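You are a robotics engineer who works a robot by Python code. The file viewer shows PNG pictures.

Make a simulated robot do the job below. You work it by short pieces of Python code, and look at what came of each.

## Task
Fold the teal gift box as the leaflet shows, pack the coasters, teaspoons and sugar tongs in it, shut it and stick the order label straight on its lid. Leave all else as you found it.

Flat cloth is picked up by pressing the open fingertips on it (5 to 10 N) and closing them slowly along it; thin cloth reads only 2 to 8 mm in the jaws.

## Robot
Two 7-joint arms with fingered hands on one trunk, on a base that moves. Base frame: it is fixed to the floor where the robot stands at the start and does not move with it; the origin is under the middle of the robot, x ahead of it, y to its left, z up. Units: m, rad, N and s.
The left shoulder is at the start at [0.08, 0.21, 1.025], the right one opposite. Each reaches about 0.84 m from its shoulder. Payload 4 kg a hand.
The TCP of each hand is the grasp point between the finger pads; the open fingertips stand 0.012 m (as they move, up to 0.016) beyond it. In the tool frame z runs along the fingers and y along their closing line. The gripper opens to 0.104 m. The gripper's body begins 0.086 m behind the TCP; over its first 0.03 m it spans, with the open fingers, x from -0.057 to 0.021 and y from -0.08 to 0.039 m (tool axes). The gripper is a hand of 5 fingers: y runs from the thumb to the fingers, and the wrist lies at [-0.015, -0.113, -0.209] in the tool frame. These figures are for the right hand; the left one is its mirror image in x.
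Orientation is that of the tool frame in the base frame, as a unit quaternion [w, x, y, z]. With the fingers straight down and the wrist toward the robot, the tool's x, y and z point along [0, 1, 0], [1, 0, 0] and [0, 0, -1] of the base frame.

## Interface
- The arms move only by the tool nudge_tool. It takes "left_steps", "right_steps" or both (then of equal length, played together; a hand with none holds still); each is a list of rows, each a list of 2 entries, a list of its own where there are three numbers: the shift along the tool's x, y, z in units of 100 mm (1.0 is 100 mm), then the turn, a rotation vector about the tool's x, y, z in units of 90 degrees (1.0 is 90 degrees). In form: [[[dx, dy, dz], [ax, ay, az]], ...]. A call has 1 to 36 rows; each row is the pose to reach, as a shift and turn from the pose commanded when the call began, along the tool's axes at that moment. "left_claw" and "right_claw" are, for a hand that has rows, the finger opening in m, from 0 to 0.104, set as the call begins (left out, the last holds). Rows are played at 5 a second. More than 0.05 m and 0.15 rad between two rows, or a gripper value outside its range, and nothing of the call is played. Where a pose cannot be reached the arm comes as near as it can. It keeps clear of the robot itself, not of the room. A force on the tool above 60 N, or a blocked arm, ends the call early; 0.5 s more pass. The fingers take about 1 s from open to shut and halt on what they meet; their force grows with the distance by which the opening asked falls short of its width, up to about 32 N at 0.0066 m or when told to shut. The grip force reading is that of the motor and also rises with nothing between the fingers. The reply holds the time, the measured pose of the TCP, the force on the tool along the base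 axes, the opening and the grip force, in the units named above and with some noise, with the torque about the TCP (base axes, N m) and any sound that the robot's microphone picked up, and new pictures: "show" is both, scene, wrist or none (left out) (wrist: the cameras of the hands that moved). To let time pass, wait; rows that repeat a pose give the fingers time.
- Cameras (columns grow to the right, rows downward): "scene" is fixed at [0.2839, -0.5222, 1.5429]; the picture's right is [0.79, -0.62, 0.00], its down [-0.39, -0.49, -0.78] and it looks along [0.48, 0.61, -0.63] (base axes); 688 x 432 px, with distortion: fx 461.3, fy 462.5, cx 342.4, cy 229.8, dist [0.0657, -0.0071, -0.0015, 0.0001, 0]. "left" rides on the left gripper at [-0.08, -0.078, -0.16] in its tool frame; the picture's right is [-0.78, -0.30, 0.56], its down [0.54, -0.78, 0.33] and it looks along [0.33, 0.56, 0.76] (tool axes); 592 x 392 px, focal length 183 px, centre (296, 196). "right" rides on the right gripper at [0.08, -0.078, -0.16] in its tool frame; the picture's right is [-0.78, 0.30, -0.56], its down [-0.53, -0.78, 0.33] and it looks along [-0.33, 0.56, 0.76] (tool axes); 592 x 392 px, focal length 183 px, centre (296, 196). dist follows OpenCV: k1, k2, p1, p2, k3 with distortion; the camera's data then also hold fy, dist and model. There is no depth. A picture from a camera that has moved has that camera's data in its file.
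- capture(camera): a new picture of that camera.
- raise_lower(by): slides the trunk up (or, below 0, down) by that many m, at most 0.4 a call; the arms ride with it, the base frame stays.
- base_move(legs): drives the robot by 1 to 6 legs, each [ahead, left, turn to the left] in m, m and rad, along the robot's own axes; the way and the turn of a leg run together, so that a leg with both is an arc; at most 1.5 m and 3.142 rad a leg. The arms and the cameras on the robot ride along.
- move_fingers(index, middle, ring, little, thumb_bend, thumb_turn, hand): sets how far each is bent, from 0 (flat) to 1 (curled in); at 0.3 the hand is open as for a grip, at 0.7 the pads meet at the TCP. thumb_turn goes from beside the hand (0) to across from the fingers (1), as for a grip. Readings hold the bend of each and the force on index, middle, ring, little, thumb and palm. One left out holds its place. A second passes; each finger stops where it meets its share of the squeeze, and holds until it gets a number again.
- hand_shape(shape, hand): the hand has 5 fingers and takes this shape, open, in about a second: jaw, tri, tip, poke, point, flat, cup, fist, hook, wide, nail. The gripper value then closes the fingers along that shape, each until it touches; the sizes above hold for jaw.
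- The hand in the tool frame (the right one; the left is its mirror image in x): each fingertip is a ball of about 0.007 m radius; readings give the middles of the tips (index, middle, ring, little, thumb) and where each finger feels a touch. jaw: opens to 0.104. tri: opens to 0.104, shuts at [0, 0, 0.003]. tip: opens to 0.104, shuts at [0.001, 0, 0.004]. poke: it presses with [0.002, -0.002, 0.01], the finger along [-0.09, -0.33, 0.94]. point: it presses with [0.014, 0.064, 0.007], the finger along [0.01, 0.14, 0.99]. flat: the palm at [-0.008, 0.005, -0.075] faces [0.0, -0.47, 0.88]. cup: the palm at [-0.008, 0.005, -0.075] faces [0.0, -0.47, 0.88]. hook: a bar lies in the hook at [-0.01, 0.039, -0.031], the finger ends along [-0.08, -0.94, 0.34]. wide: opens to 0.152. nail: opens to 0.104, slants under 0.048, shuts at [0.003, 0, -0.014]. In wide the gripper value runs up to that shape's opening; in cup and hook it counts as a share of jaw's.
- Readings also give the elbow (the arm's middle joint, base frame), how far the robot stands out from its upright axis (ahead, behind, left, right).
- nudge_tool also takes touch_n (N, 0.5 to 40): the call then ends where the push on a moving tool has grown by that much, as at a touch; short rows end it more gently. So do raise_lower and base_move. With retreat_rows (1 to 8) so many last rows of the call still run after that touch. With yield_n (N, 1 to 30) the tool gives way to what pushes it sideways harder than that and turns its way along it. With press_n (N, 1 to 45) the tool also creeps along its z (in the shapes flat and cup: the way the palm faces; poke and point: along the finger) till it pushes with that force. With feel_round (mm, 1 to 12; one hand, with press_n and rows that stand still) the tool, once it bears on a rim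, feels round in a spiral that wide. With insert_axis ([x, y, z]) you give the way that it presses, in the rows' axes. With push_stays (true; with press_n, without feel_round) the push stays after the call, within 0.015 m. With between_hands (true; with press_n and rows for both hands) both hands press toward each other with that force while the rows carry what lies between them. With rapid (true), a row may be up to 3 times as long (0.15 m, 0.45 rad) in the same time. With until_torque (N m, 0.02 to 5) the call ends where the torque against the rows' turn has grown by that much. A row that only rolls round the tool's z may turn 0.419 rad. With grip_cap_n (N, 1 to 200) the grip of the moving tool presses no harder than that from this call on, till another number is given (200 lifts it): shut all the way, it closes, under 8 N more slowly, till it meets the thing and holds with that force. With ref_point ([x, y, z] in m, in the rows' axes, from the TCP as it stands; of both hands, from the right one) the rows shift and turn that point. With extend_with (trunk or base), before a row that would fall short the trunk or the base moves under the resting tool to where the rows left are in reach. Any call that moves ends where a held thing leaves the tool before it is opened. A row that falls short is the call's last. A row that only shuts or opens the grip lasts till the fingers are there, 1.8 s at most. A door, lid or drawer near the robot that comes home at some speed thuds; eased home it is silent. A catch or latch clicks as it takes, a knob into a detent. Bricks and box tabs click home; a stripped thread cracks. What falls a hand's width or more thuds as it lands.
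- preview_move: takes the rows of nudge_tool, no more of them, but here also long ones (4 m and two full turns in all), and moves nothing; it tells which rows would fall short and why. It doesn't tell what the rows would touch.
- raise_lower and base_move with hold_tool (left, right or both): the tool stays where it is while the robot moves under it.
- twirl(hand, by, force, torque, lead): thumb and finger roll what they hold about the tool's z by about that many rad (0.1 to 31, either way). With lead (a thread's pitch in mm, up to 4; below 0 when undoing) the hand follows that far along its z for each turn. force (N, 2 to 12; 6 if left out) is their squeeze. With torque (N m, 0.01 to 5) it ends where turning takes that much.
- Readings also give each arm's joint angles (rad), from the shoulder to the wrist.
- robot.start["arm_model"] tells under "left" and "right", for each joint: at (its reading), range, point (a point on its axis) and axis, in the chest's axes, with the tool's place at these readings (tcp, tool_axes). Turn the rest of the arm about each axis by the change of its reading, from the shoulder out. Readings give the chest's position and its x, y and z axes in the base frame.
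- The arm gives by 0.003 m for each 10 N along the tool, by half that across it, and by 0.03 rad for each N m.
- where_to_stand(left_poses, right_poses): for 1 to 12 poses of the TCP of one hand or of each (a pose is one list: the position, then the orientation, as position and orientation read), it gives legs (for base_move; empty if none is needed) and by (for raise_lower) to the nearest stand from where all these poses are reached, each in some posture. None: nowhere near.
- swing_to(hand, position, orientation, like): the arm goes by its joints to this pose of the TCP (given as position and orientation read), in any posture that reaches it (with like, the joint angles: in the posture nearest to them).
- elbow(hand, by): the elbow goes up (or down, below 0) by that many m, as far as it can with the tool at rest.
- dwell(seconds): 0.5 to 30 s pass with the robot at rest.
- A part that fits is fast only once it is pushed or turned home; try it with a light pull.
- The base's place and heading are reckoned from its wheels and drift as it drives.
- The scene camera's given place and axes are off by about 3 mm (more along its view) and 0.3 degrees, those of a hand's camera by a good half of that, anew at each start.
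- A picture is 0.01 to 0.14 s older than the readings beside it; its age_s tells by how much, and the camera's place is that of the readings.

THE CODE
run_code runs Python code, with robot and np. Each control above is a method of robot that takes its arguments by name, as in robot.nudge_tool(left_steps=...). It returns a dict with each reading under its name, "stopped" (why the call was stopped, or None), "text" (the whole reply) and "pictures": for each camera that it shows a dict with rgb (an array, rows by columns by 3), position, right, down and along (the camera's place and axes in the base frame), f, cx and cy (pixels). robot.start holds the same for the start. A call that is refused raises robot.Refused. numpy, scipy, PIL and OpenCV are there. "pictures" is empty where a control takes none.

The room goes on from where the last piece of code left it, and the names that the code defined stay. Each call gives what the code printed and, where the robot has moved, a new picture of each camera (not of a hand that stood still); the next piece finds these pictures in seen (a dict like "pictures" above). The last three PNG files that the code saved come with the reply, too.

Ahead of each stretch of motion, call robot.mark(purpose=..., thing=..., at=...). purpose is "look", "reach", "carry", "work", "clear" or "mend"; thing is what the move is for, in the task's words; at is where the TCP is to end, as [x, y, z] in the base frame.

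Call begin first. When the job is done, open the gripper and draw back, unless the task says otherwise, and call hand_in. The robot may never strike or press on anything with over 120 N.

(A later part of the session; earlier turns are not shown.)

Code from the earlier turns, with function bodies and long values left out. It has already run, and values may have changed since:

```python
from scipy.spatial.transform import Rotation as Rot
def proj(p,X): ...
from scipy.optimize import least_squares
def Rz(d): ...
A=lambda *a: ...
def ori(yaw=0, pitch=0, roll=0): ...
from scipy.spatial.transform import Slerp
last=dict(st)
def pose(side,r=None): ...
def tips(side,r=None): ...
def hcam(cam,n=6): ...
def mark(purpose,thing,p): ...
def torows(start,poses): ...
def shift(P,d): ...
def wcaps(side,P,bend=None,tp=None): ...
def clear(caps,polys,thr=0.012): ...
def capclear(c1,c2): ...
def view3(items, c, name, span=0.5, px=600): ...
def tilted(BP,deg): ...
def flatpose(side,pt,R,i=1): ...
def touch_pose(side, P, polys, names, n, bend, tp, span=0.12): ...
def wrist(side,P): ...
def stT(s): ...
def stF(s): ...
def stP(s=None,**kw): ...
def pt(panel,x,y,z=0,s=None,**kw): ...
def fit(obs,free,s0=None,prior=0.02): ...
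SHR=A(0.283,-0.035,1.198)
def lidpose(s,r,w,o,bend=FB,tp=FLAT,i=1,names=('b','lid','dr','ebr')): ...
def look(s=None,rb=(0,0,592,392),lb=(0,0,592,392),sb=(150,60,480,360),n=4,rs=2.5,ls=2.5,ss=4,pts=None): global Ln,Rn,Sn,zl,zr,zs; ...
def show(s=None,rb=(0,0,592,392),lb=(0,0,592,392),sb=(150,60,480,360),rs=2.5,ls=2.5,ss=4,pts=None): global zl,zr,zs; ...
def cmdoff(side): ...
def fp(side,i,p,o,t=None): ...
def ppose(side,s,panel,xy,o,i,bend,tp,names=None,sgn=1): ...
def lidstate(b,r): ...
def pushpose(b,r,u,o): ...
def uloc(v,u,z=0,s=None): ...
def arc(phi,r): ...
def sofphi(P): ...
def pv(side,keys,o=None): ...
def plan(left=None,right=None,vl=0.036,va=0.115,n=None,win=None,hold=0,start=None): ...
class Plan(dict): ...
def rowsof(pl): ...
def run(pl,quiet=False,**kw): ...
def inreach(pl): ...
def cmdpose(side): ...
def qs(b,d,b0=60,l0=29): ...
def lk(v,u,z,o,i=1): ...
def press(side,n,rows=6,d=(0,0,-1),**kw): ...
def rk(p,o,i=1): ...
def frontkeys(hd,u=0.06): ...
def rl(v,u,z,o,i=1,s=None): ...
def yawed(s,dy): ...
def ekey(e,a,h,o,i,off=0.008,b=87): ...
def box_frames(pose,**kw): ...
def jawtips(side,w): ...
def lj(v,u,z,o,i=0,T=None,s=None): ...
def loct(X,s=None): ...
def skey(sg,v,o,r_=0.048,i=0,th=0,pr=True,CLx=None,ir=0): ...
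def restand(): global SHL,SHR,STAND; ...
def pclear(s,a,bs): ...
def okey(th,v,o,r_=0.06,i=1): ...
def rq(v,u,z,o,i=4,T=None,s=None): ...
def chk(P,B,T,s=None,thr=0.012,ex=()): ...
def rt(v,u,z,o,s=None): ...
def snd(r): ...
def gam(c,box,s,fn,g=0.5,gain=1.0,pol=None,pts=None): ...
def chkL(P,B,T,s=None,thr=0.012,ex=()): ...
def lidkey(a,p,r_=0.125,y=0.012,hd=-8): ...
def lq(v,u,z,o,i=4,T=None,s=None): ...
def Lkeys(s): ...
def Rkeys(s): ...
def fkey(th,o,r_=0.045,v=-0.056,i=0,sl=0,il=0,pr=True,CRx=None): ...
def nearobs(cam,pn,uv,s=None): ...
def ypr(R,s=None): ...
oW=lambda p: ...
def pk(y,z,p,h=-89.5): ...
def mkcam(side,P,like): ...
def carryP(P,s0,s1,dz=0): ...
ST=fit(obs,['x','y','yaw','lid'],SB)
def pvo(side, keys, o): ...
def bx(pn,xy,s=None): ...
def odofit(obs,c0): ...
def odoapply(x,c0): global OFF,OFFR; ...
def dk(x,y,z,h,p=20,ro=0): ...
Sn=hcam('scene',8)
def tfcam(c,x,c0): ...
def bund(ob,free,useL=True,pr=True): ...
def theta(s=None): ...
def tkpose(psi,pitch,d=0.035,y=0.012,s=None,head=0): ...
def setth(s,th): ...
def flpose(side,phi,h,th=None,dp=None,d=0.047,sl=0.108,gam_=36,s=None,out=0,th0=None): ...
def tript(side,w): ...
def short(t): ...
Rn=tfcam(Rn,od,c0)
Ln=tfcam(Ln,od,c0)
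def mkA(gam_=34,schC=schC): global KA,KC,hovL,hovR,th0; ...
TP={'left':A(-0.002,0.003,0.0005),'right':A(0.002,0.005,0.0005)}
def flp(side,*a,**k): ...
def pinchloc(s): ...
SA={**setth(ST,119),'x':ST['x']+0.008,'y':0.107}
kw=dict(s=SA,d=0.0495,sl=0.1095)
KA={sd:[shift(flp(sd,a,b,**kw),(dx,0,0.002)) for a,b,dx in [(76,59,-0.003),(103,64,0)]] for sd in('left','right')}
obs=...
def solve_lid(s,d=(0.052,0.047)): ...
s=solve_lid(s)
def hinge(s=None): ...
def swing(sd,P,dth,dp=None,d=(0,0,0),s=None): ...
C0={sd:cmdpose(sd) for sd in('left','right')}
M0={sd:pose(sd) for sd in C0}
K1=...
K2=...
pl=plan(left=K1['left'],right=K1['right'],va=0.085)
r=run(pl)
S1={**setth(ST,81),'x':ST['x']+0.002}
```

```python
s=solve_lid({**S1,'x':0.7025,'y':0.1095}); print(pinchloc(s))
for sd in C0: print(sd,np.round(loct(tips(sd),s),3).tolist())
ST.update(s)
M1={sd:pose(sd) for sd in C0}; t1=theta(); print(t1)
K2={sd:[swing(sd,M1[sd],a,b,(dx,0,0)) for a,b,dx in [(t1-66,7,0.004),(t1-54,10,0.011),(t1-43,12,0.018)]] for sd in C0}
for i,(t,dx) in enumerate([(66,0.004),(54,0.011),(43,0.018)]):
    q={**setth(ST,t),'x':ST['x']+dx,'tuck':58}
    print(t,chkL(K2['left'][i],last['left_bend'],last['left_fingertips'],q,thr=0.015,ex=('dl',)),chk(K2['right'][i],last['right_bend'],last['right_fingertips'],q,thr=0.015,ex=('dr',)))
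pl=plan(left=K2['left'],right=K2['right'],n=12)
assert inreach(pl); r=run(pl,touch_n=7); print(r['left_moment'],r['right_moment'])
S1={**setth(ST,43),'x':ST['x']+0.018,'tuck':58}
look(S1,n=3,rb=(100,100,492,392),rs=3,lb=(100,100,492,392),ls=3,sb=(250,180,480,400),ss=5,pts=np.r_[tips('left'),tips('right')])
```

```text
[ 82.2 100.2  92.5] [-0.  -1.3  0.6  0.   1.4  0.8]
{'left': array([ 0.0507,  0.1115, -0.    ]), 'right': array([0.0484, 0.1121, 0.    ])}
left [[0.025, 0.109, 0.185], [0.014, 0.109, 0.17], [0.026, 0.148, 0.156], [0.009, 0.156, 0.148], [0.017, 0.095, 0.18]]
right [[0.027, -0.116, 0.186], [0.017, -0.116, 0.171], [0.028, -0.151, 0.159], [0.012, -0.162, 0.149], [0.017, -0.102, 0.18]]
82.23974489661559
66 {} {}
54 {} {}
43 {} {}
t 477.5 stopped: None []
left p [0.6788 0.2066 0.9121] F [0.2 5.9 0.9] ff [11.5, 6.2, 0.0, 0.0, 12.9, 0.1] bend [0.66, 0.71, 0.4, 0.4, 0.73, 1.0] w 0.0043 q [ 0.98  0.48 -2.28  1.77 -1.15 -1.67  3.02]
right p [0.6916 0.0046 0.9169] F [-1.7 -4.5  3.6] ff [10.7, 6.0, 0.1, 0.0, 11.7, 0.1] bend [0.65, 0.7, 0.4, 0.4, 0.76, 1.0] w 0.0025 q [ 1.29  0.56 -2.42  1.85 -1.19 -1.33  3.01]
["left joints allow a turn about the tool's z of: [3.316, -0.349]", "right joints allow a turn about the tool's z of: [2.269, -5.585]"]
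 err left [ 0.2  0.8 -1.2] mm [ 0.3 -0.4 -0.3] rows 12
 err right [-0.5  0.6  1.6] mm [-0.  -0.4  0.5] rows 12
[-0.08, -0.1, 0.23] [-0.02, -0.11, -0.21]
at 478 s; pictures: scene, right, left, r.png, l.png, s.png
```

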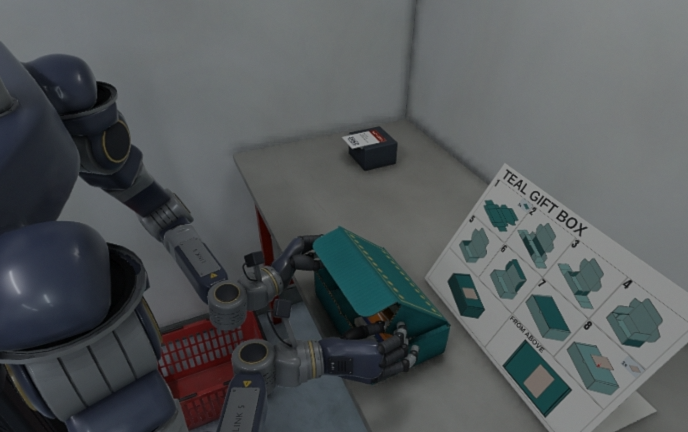

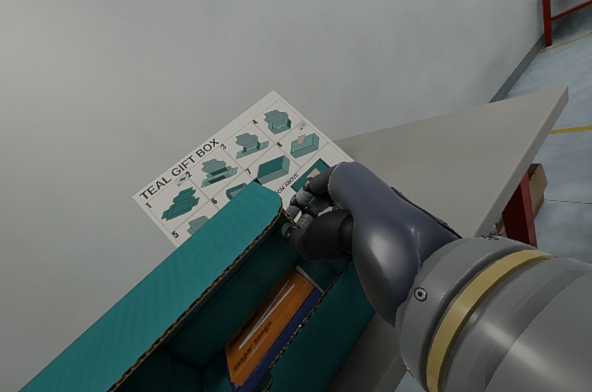

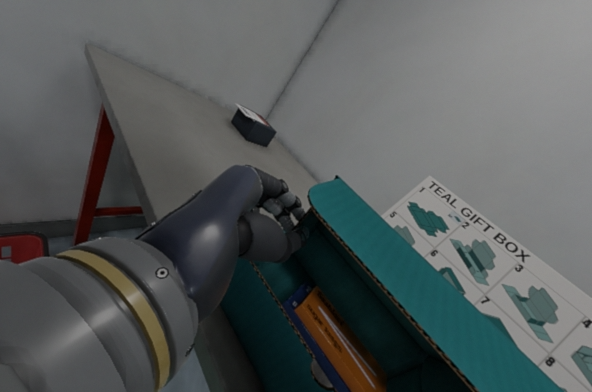

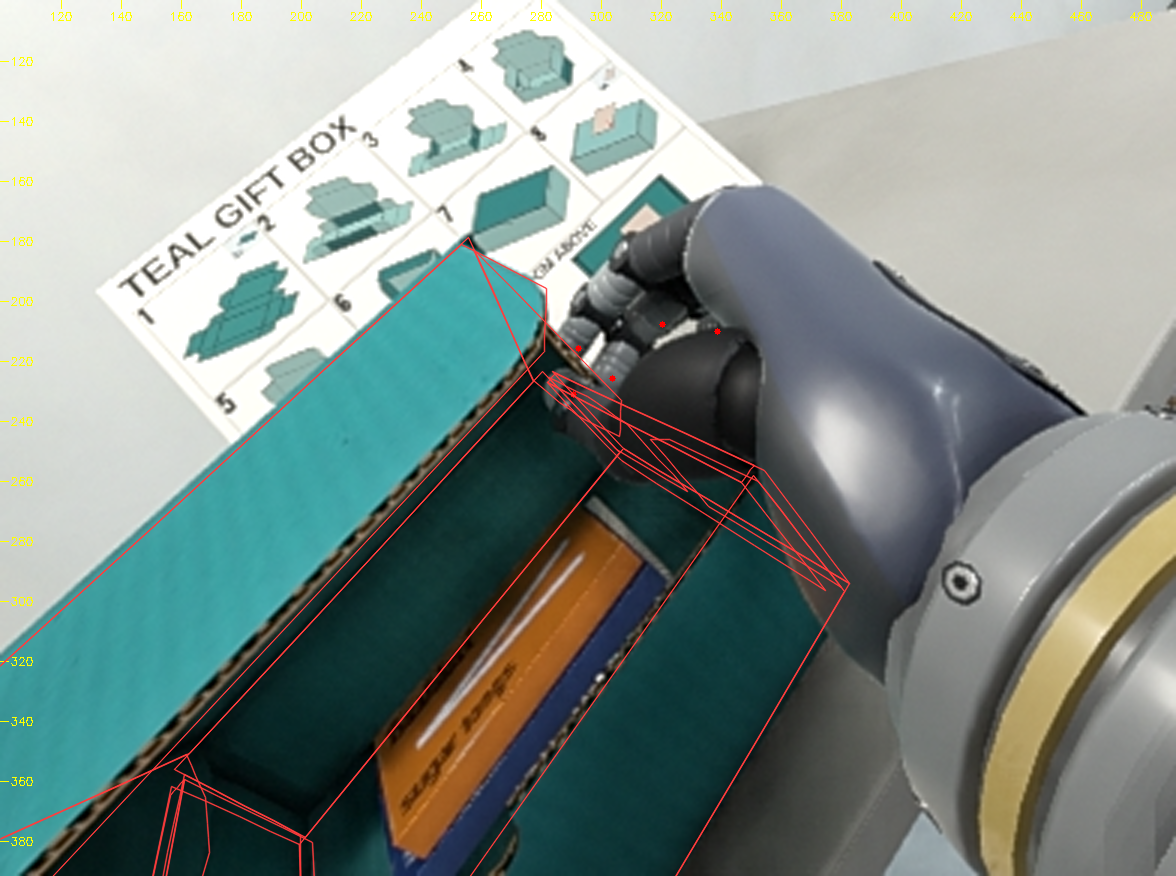

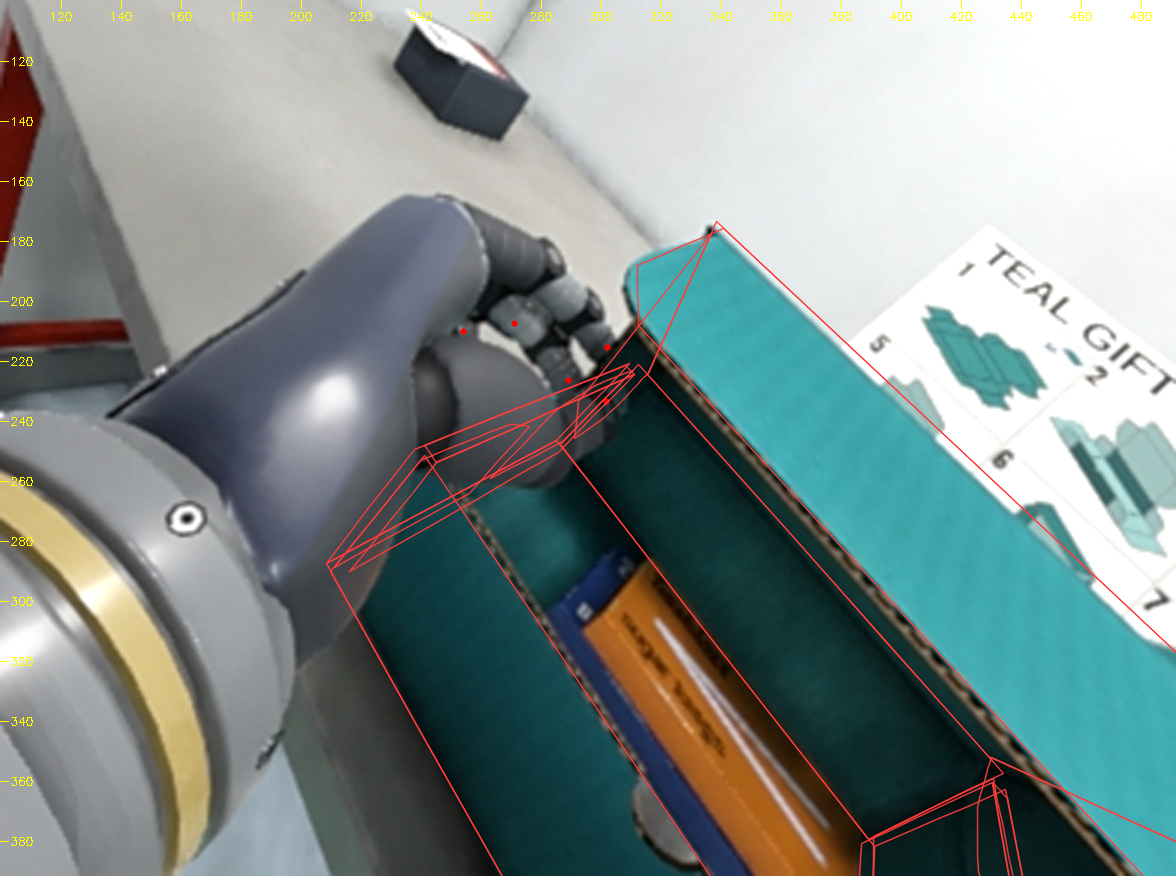

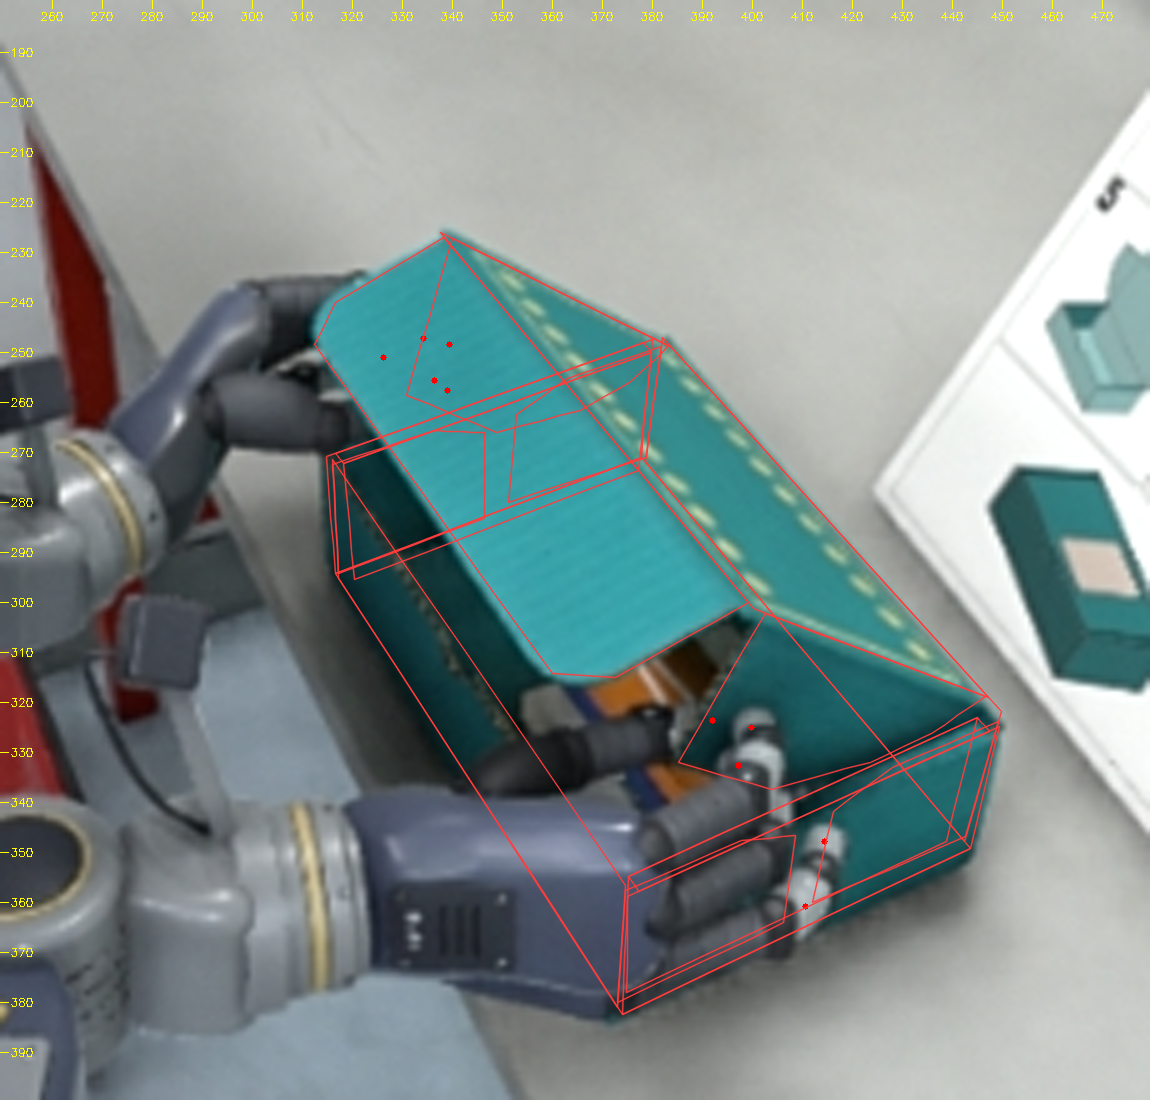

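```python
Rn,Ln,Sn=hcam('right',10),hcam('left',10),hcam('scene',10)
gam(Sn,(370,285,465,375),12,'s.png',g=0.55,gain=2.2)
gam(Rn,(70,290,260,392),7,'r.png',g=0.5,gain=3.5)
gam(Ln,(340,290,530,392),7,'l.png',g=0.5,gain=3.5)
```

```text
at 478 s; pictures: s.png, r.png, l.png
```

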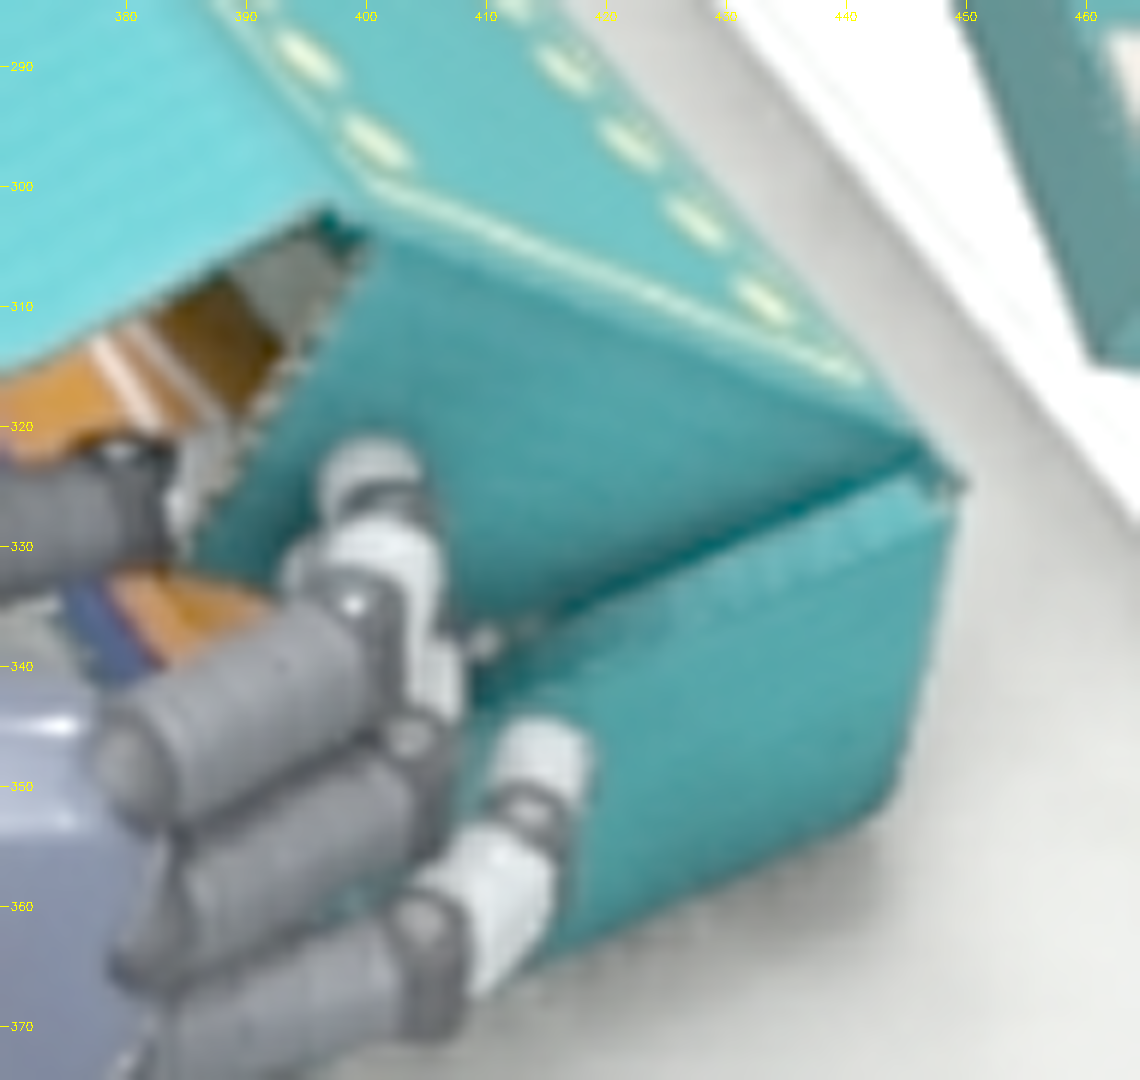

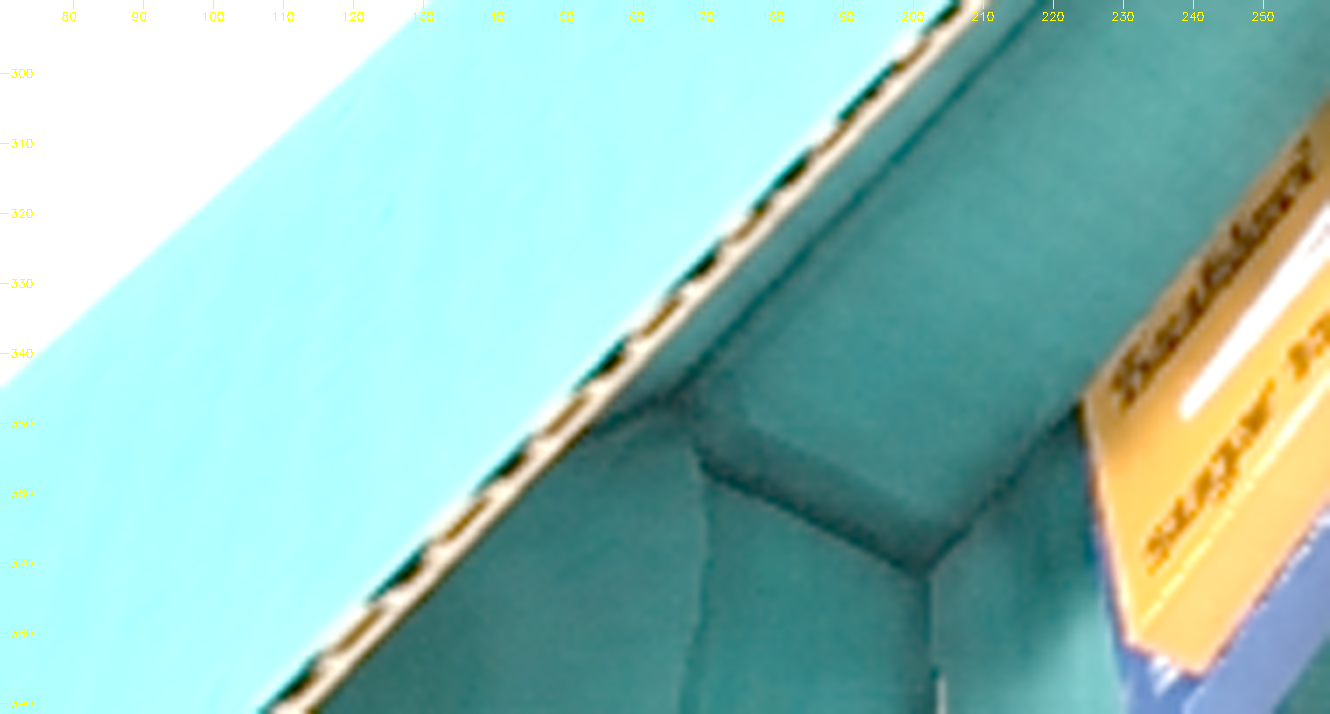

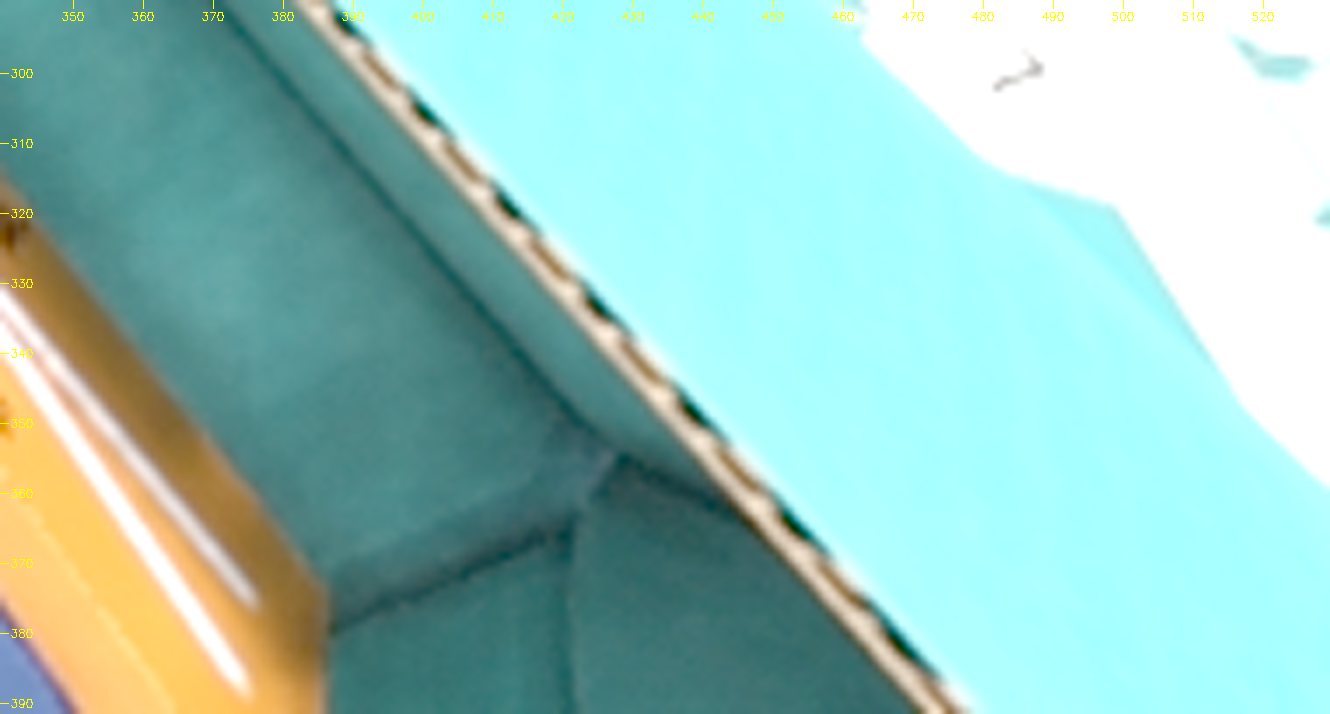

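```python
obs=[(Sn,'floor',(-0.0795,-0.1235),A(372.5,384)),(Sn,'floor',(0.0795,-0.1235),A(443,351)),(Sn,'lid',(0.155,0.111),A(338,226.5)),(Sn,'lid',(0.155,-0.111),A(400.5,302)),(Sn,'orr',(0.072,0.0795),A(449,327)),(Sn,'floor',(-0.0795,0.1235),A(315,294)),
(Sn,'tuck',(0.061,-0.1),A(365,315.5)),(Sn,'tuck',(0.061,0.1),A(312.5,244)),(Rn,'lid',(0.155,-0.111),A(256.5,179)),(Ln,'lid',(0.155,0.111),A(336.5,176))]
s=fit(obs,['x','y','yaw','lid','tuck'],S1); s=solve_lid(s); ST.update(s); print(theta(),pinchloc(s))
WL=0.062
def lgrip(th,psi,d=0.038,y=0.0,s=None,w=WL,lift=0.0,extra=0.0):
    """left hand: thumb on the tuck's outer face, finger tips on the lid's top. extra: hand turned about the finger tips (deg, lifts the thumb)"""
    s={**setth(s or ST,th),'tuck':psi}; T=stF(s)['lid'][0]; S,Y,N,O=T[:3,0],T[:3,1],T[:3,2],T[:3,3]
    p=np.radians(psi); ts=0.155+d*np.cos(p)+0.009*np.sin(p); tn=d*np.sin(p)-0.009*np.cos(p)
    sep=w+0.015; dn=tn+0.0085; ds=np.sqrt(sep**2-dn**2); a=np.arctan2(dn,ds)-np.radians(extra)
    Fp=O+S*(ts-ds)+N*(-0.0085-lift)+Y*y
    ty=-(np.cos(a)*S+np.sin(a)*N); tz=np.cos(a)*N-np.sin(a)*S; R=np.c_[np.cross(ty,tz),ty,tz]
    return (Fp-R@A(0,0.007+w/2,0.0038),R)
def sl(R0,R1,f): return Slerp([0,1],Rot.from_matrix([R0,R1]))(f).as_matrix()
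M2={sd:pose(sd) for sd in C0}; t2=theta()
K3={sd:[swing(sd,M2[sd],t2-37,0,(0.0,0,0))] for sd in C0}
S37={**setth(ST,37),'dl':90,'dr':90}
LG=lgrip(37,ST['tuck']-2,lift=0.012); print(np.round(LG[0],3),ypr(LG[1]))
R0=K3['left'][0][1]; c=loct(K3['left'][0][0]); print(c)
kL=[(uloc(c[0]-0.038,c[1]+0.012,c[2]+0.006),R0),(uloc(-0.095,0.185,0.125),sl(R0,LG[1],0.18)),(uloc(-0.075,0.165,0.215),sl(R0,LG[1],0.55)),(uloc(-0.048,0.05,0.215),sl(R0,LG[1],0.95)),LG]
def yawabout(sd,P,deg):
    X=P[0]+P[1]@TP[sd]; R=Rz(deg)@P[1]; return (X-R@TP[sd],R)
QRh=shift(yawabout('right',K3['right'][0],-14),Rz(ST['yaw'])@A(0,-0.003,0))
pl=plan(left=kL,right=[QRh],win={'right':(0.02,0.3)},start={'left':K3['left'][0],'right':K3['right'][0]}); print(len(pl['left']))
TL,BL=jawtips('left',WL)
for a,b in zip(pl['left'],pl['right']): print(loct(a[0]),chkL(a,BL,TL,S37,thr=0.014),capclear(wcaps('left',a,BL,TL),wcaps('right',b)))
print(chk(QRh,last['right_bend'],last['right_fingertips'],S37,thr=0.02,ex=('dr',)))
t=robot.preview_move(left_steps=torows(pose('left'),K3['left']+pl['left']),right_steps=torows(pose('right'),K3['right']+pl['right']))['text']; print([l for l in t.split('\n') if 'fingertips' not in l])
```

```text
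{'x': 0.7197, 'y': 0.1087, 'yaw': 3.6, 'lid': 50.9, 'tuck': 55.1}
res [0.6 1.6 0.6 1.3 1.7 0.7 1.3 0.2 0.7 2.4]
[42.9 97.6 93.8] [ 0.  -0.1  0.1 -0.   0.2  0.8]
42.91855464886317 {'left': array([0.0519, 0.1099, 0.    ]), 'right': array([ 0.0472,  0.1123, -0.    ])}
[0.686 0.107 0.972] [ -0.  -11.2   0. ]
[-0.038  0.1    0.1  ]
23
[-0.043  0.101  0.1  ] {} (np.float64(0.044), 'wrist/wrist')
[-0.056  0.104  0.102] {} (np.float64(0.04), 'wrist/wrist')
[-0.073  0.11   0.105] {} (np.float64(0.039), 'wrist/wrist')
[-0.083  0.124  0.109] {} (np.float64(0.054), 'wrist/wrist')
[-0.091  0.156  0.115] {} (np.float64(0.09), 'wrist/wrist')
[-0.095  0.182  0.122] {} (np.float64(0.121), 'wrist/wrist')
[-0.095  0.185  0.132] {} (np.float64(0.135), 'wrist/wrist')
[-0.093  0.183  0.149] {} (np.float64(0.151), 'wrist/wrist')
[-0.089  0.18   0.17 ] {} (np.float64(0.168), 'cam/cam')
[-0.085  0.176  0.19 ] {} (np.float64(0.174), 'th/wrist')
[-0.081  0.172  0.206] {} (np.float64(0.172), 'th/cam')
[-0.076  0.167  0.214] {} (np.float64(0.171), 'th/cam')
[-0.072  0.16   0.215] {} (np.float64(0.168), 'th/cam')
[-0.069  0.148  0.215] {} (np.float64(0.161), 'th/cam')
[-0.065  0.131  0.215] {} (np.float64(0.151), 'th/cam')
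[-0.061  0.111  0.215] {} (np.float64(0.138), 'th/cam')
[-0.057  0.089  0.215] {} (np.float64(0.126), 'th/cam')
[-0.052  0.067  0.215] {} (np.float64(0.115), 'th/cam')
[-0.047  0.046  0.214] {} (np.float64(0.107), 'th/cam')
[-0.042  0.027  0.2  ] {} (np.float64(0.101), 'th/cam')
[-0.037  0.012  0.185] {} (np.float64(0.099), 'th/cam')
[-0.035  0.003  0.175] {'th/tuck': 14} (np.float64(0.098), 'th/th')
[-0.034 -0.     0.172] {'th/tuck': 11, 'f1/lid': 13, 'f0/lid': 14} (np.float64(0.094), 'th/th')
{'f1/sr': 17, 'f1/ir': 18, 'f1/orr': 18, 'th/tuck': 18}
['left hand would fall short: row 5, 6, 7, 8, 9, 12, 13, 14, 15 (row 5: joint 3, 7 at its end (1 is at the shoulder); short by 0.01 m and 0.035 rad; another posture of the arm reaches the last pose; with extend_with the robot looks for a place from which the rows are in reach)']
at 478 s; pictures: scene
```

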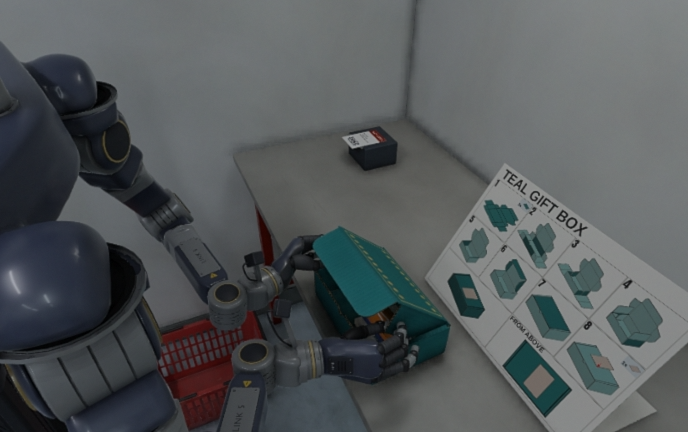

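```python
def both_pv(Lk,Rk):
    t=robot.preview_move(left_steps=torows(pose('left'),Lk),right_steps=torows(pose('right'),Rk))['text']; return [l[:150] for l in t.split('\n') if 'fingertips' not in l]
def rollz(R,deg): return R@Rz(deg)
var={}
for name,(a1,a2,a3,f2,f3,y2) in {'a':(-8,-25,-25,0.18,0.55,0.17),'b':(8,25,25,0.18,0.55,0.17),'c':(-10,-20,-15,0.3,0.6,0.15),'d':(10,20,15,0.3,0.6,0.15)}.items():
    k=[(uloc(c[0]-0.038,c[1]+0.008,c[2]+0.006),rollz(sl(R0,LG[1],0.03),a1)),(uloc(-0.108,y2,0.128),rollz(sl(R0,LG[1],f2),a2)),(uloc(-0.085,y2-0.015,0.21),rollz(sl(R0,LG[1],f3),a3)),(uloc(-0.048,0.05,0.21),sl(R0,LG[1],0.95)),LG]
    p=plan(left=k,right=[QRh],win={'right':(0.02,0.3)},start={'left':K3['left'][0],'right':K3['right'][0]}); var[name]=(k,p)
    worst={}
    for a in p['left'][:-3]:
        for kk,v in chkL(a,BL,TL,S37,thr=0.014).items(): worst[kk]=min(worst.get(kk,99),v)
    print(name,len(p['left']),both_pv(K3['left']+p['left'],K3['right']+p['right']),worst)
```

```text
a 25 ['left hand would fall short: row 5, 6, 7 (row 5: joint 3, 7 at its end (1 is at the shoulder); short by 0.01 m and 0.035 rad; another posture of the ar'] {}
b 24 ['left hand would fall short: row 6, 7, 8, 9, 10, 11, 12, 13, 14, 15, 16, 18 (row 6: joint 3, 6, 7 at its end (1 is at the shoulder); short by 0.004 m a'] {'th/f': 12}
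c 24 ['every row is in reach'] {}
d 23 ['left hand would fall short: row 7, 8, 9, 10, 11, 12, 13, 14 (row 7: joint 3, 6, 7 at its end (1 is at the shoulder); short by 0.011 m and 0.087 rad; a'] {'th/f': 12}
at 478 s; pictures: scene
```

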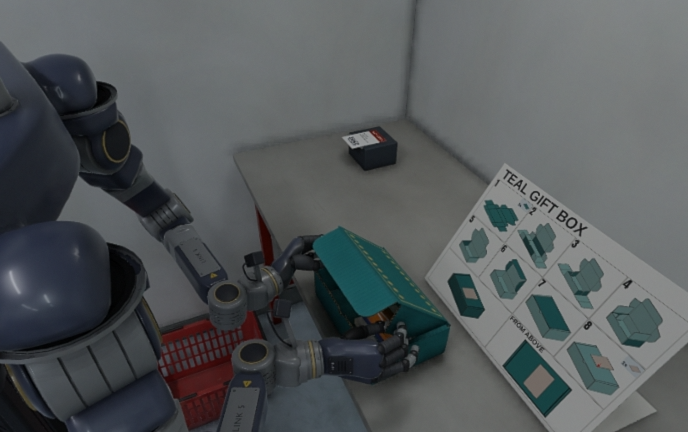

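```python
mark('work','lid of the gift box',K3['right'][0][0])
pl=plan(left=K3['left'],right=K3['right'],n=3); r=run(pl,touch_n=7)
assert r['stopped'] is None
k=var['c'][0]
pl=plan(left=k,right=[QRh],win={'right':(0.0,0.28),'left':(0.06,1)},start={'left':cmdpose('left'),'right':pose('right')}); print(len(pl['left']))
assert inreach(pl)
mark('reach','tuck flap of the gift box',LG[0])
r=run(pl,left_claw=WL); print(r['right_moment'])
look(S37,n=4,rb=(100,60,492,392),rs=3,lb=(100,100,492,392),ls=3,sb=(250,180,480,400),ss=5,pts=np.r_[tips('left'),tips('right')])
```

```text
t 478.6 stopped: None []
left p [0.6761 0.2068 0.9002] F [-0.6  6.8  0.8] ff [13.2, 4.9, 0.1, 0.0, 12.8, 0.1] bend [0.67, 0.71, 0.4, 0.4, 0.73, 1.0] w 0.0046 q [ 1.15  0.4  -2.37  1.74 -1.24 -1.58  3.02]
right p [0.6862 0.0041 0.9049] F [-0.2 -4.8  4.1] ff [11.4, 5.4, 0.0, 0.1, 11.8, 0.0] bend [0.65, 0.69, 0.4, 0.4, 0.76, 1.0] w 0.0026 q [ 1.51  0.48 -2.54  1.82 -1.3  -1.21  3.01]
["left joints allow a turn about the tool's z of: [3.316, -0.175]", "right joints allow a turn about the tool's z of: [2.443, -4.712]"]
 err left [0.8 0.4 0.2] mm [-0.1  0.  -0.1] rows 3
 err right [-1.4 -0.3  0.1] mm [-0.  0.  0.] rows 3
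25
t 483.9 stopped: None []
left p [0.6865 0.1054 0.9709] F [ 0.1 -1.  -0.1] ff [0.0, 0.1, 0.0, 0.0, 0.0, 0.1] bend [0.46, 0.46, 0.46, 0.46, 0.45, 1.0] w 0.0634 q [ 0.23  1.44 -1.44  1.66  1.02 -1.67  1.42]
right p [0.6909 0.0068 0.9018] F [-0.6 -0.6  2.1] ff [5.9, 5.4, 0.1, 0.0, 11.0, 0.0] bend [0.67, 0.7, 0.4, 0.4, 0.76, 1.0] w 0.0008 q [ 1.26  0.31 -2.35  1.71 -1.3  -1.49  2.95]
["left joints allow a turn about the tool's z of: [2.793, -1.92]", "right joints allow a turn about the tool's z of: [0.349, -5.934]"]
 err left [ 0.6 -1.1 -1.3] mm [ 0.9  1.1 -0.7] rows 25
 err right [ 2.1  4.8 -3. ] mm [-0.2  0.4  0.7] rows 25
[-0.01, -0.04, 0.01]
at 484 s; pictures: scene, right, left, r.png, l.png, s.png
```

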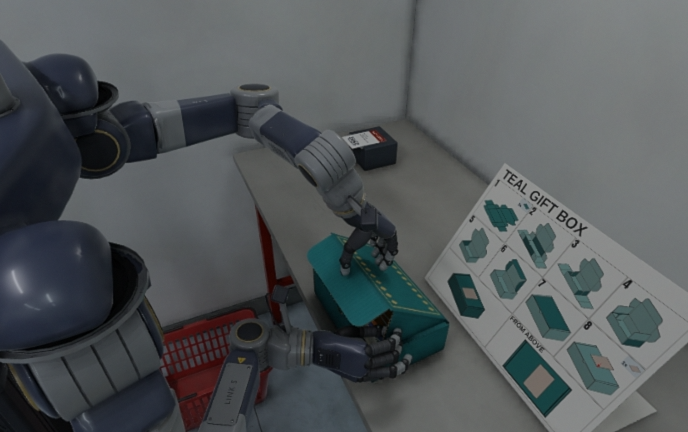

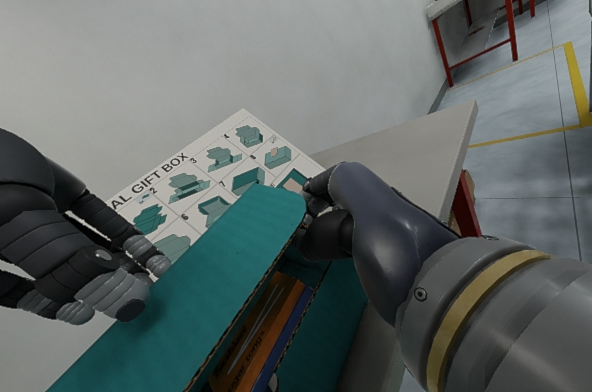

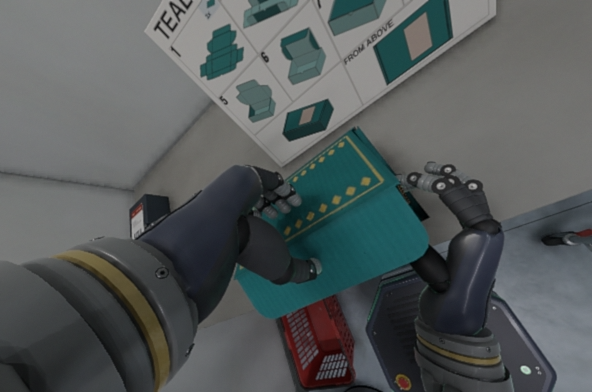

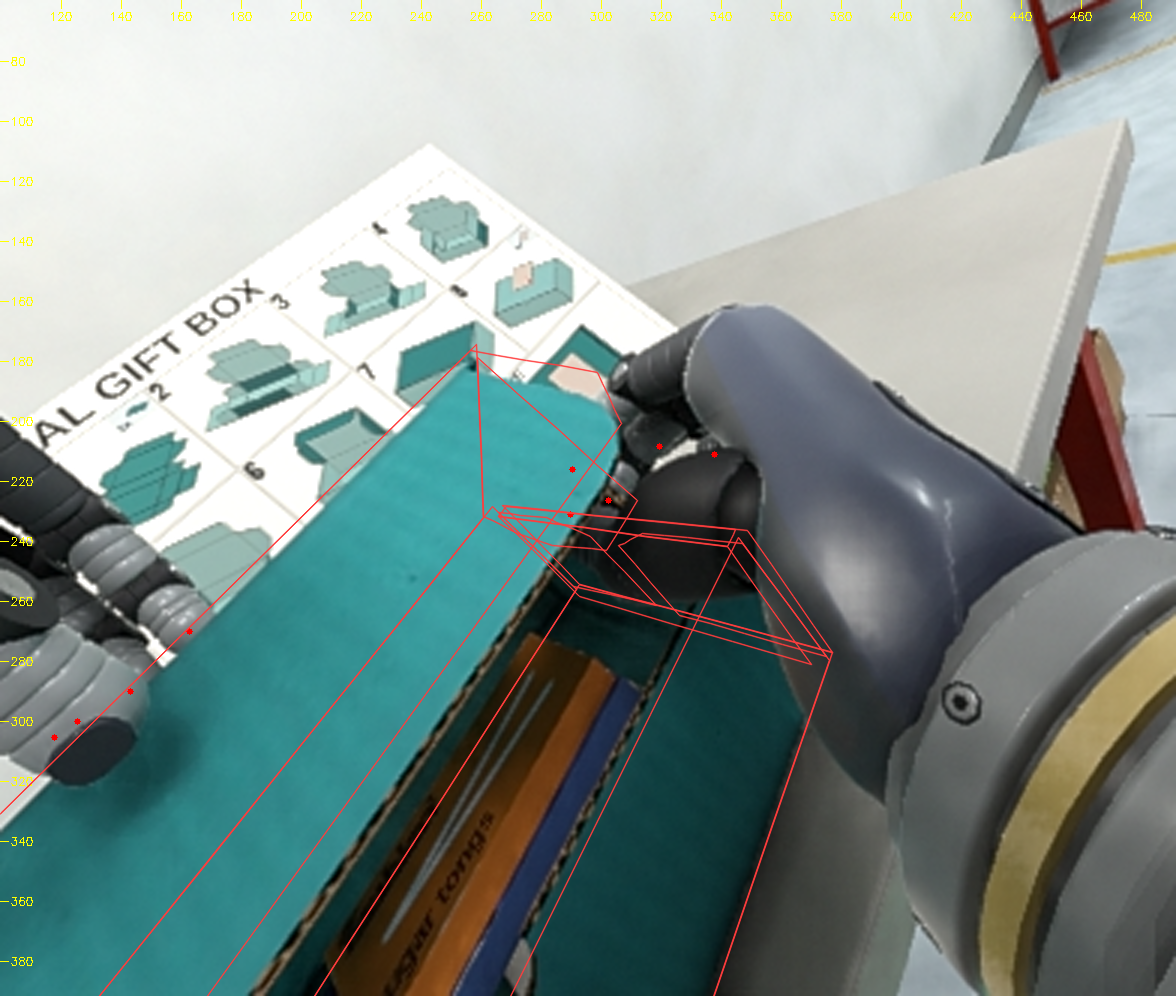

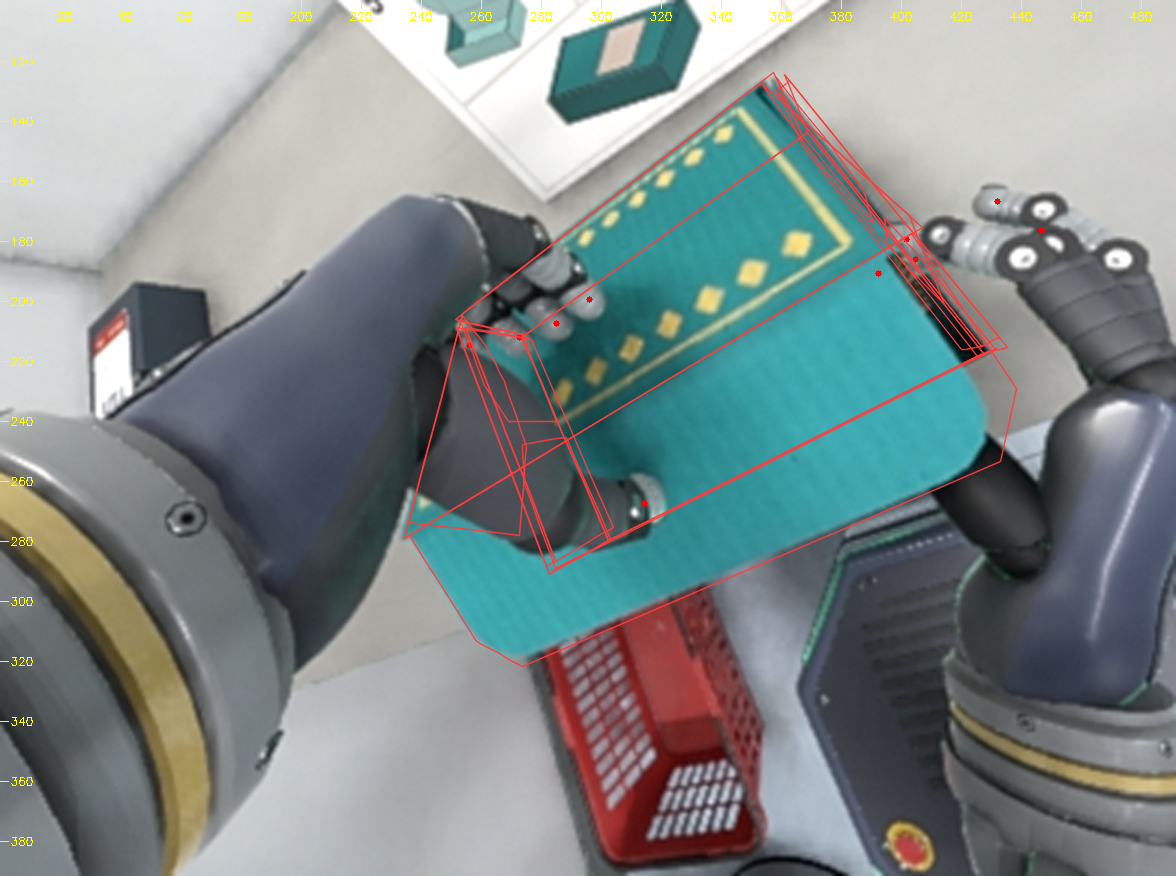

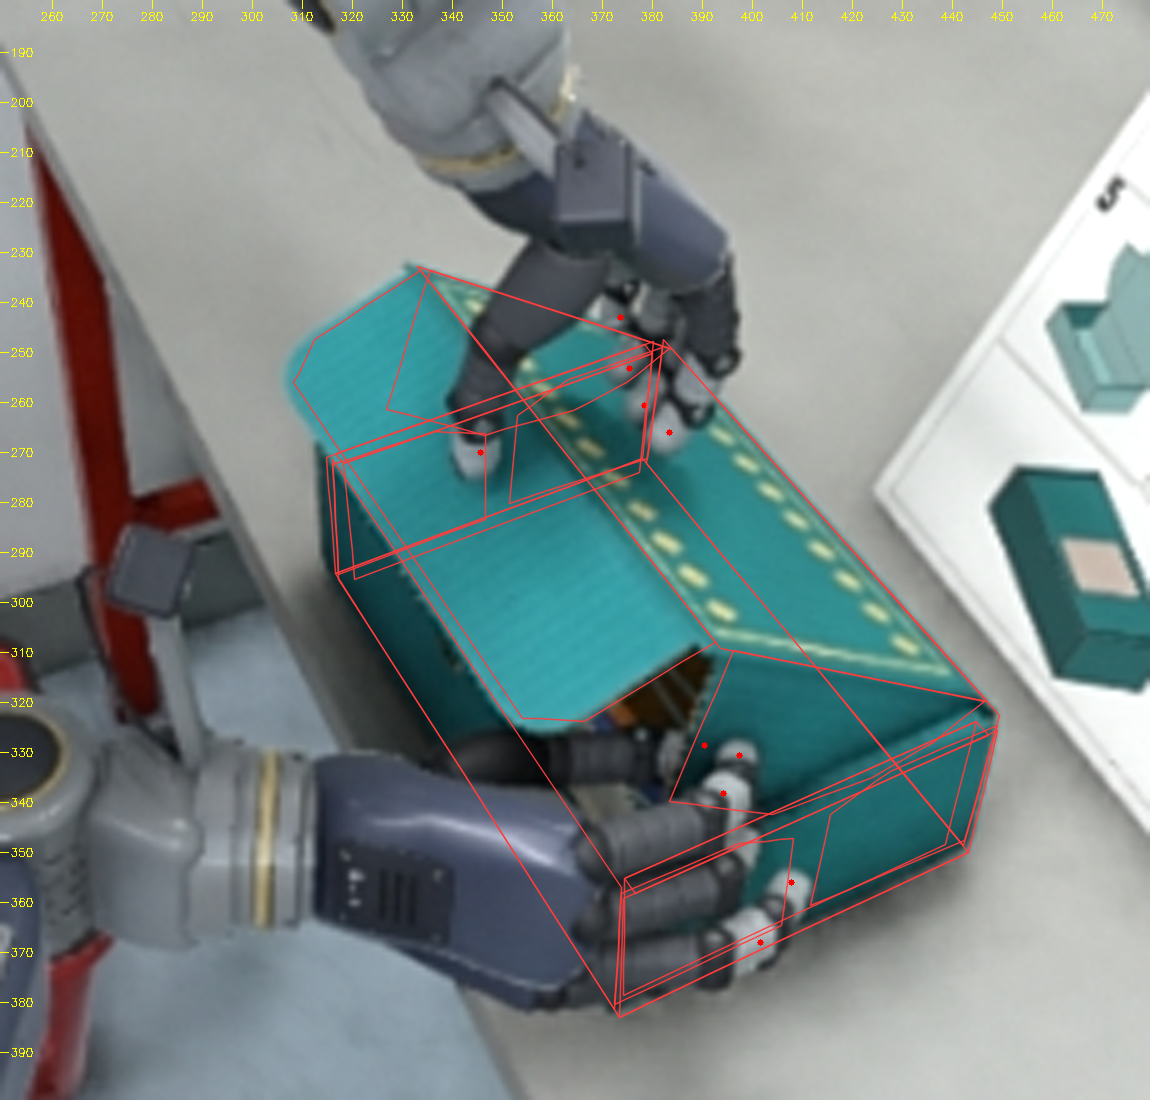

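```python
obs=[(Sn,'floor',(0.0795,-0.1235),A(443,351)),(Sn,'lid',(0.155,0.111),A(331,233)),(Sn,'lid',(0.155,-0.111),A(392,310.5)),(Sn,'orr',(0.072,0.0795),A(448.5,327)),(Sn,'floor',(-0.0795,0.1235),A(314.5,293)),
(Sn,'tuck',(0.061,-0.1),A(358,325)),(Sn,'tuck',(0.061,0.1),A(307,253)),(Rn,'lid',(0.155,-0.111),A(256,181)),(Ln,'lid',(0.155,0.111),A(233.5,278)),(Ln,'lid',(0.155,-0.111),A(397,185)),(Ln,'lid',(0,-0.111),A(354,128)),(Ln,'tuck',(0.061,-0.1),A(427,245))]
s=fit(obs,['x','y','yaw','lid','tuck'],S37); ST.update(s); print(theta())
LG0=lgrip(theta(),ST['tuck']-3,lift=0.0005)
RB=ori(ST['yaw']+94,15,0); RB=Rot.from_rotvec(Rz(ST['yaw'])@A(0,-1,0)*np.radians(8)).as_matrix()@RB
TR,BR=jawtips('right',0.06)
def bstop(v,z=0.047): return (uloc(v,0.0,z),RB)
for v in(0.104,0.102,0.100,0.098): print(v,chk(bstop(v),BR,TR,thr=0.008))
print(np.round(wrist('right',bstop(0.1)),3),np.linalg.norm(wrist('right',bstop(0.1))-SHR),capclear(wcaps('left',lgrip(20,113),BL,TL),wcaps('right',bstop(0.1),BR,TR)),capclear(wcaps('left',lgrip(33,113),BL,TL),wcaps('right',bstop(0.1),BR,TR)))
R0=pose('right')[1]; c=loct(pose('right')[0]); print(c)
var={}
for name,(a1,a2,a3,f2,f3) in {'a':(10,20,15,0.25,0.55),'b':(10,15,0,0.25,0.55),'c':(0,0,0,0.25,0.55)}.items():
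    k=[(uloc(c[0]-0.036,c[1]-0.012,c[2]+0.002),rollz(sl(R0,RB,0.04),a1)),(uloc(-0.085,-0.185,0.112),rollz(sl(R0,RB,f2),a2)),(uloc(-0.01,-0.205,0.125),rollz(sl(R0,RB,f3),a3)),(uloc(0.085,-0.15,0.125),sl(R0,RB,0.85)),(uloc(0.118,-0.045,0.105),RB),bstop(0.113,0.06),bstop(0.108)]
    p=plan(right=k); var[name]=(k,p); worst={}; m=(9,)
    for a in p['right']:
        for kk,v in chk(a,BR,TR,thr=0.018).items(): worst[kk]=min(worst.get(kk,99),v)
        m=min(m,capclear(wcaps('left',LG0,BL,TL),wcaps('right',a,BR,TR)))
    print(name,len(p['right']),both_pv([LG0]*len(p['right']),p['right']),worst,m)
```

```text
{'x': 0.7215, 'y': 0.1143, 'yaw': 2.5, 'lid': 58.0, 'tuck': 61.7}
res [2.2 1.9 2.9 3.3 2.4 1.1 2.9 1.3 1.1 4.9 3.2 0.8]
35.63524778655979
0.104 {'f0/b': 0, 'f0/lid': 0, 'th/b': 8, 'th/lid': 8}
0.102 {'f0/b': -2, 'f0/lid': -2, 'th/b': 6, 'th/lid': 6}
0.1 {'f0/b': -4, 'f0/lid': -4, 'th/b': 5, 'th/lid': 5}
0.098 {'f0/b': -5, 'f0/lid': -5, 'th/b': 3, 'th/lid': 3}
[ 0.831 -0.043  1.022] 0.5536443028973449 (np.float64(0.057), 'f1/palm') (np.float64(0.046), 'f1/palm')
[-0.035 -0.106  0.102]
a 35 ['right hand would fall short: row 4, 5, 6, 7, 8, 9, 10, 11, 12, 13, 14, 15, 16, 17, 18, 19, 20, 21, 22, 23, 24, 25, 26, 27, 28, 29, 30, 31, 32, 33, 34,'] {'th/tuck': 12, 'f0/b': 4, 'f0/lid': 4, 'th/b': 11, 'th/lid': 11} (np.float64(0.076), 'f1/palm')
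b 35 ['right hand would fall short: row 4, 5, 6, 7, 8, 9, 10, 11, 12, 13, 14, 15, 16, 17, 18, 19, 20, 21, 22, 23, 24, 25, 26, 27, 28, 29, 30, 31, 32, 33, 34,'] {'th/tuck': 12, 'f0/b': 4, 'f0/lid': 4, 'th/b': 11, 'th/lid': 11} (np.float64(0.076), 'f1/palm')
c 33 ['right hand would fall short: row 5, 6, 7, 8, 9, 10, 11, 12, 13, 14, 15, 16, 17, 18, 19, 20, 21, 22, 23, 24, 25, 26, 27, 28, 29, 30, 31, 32, 33 (row 5:'] {'th/tuck': 12, 'th/f': 13, 'f0/b': 4, 'f0/lid': 4, 'th/b': 11, 'th/lid': 11} (np.float64(0.076), 'f1/palm')
at 484 s; pictures: scene
```

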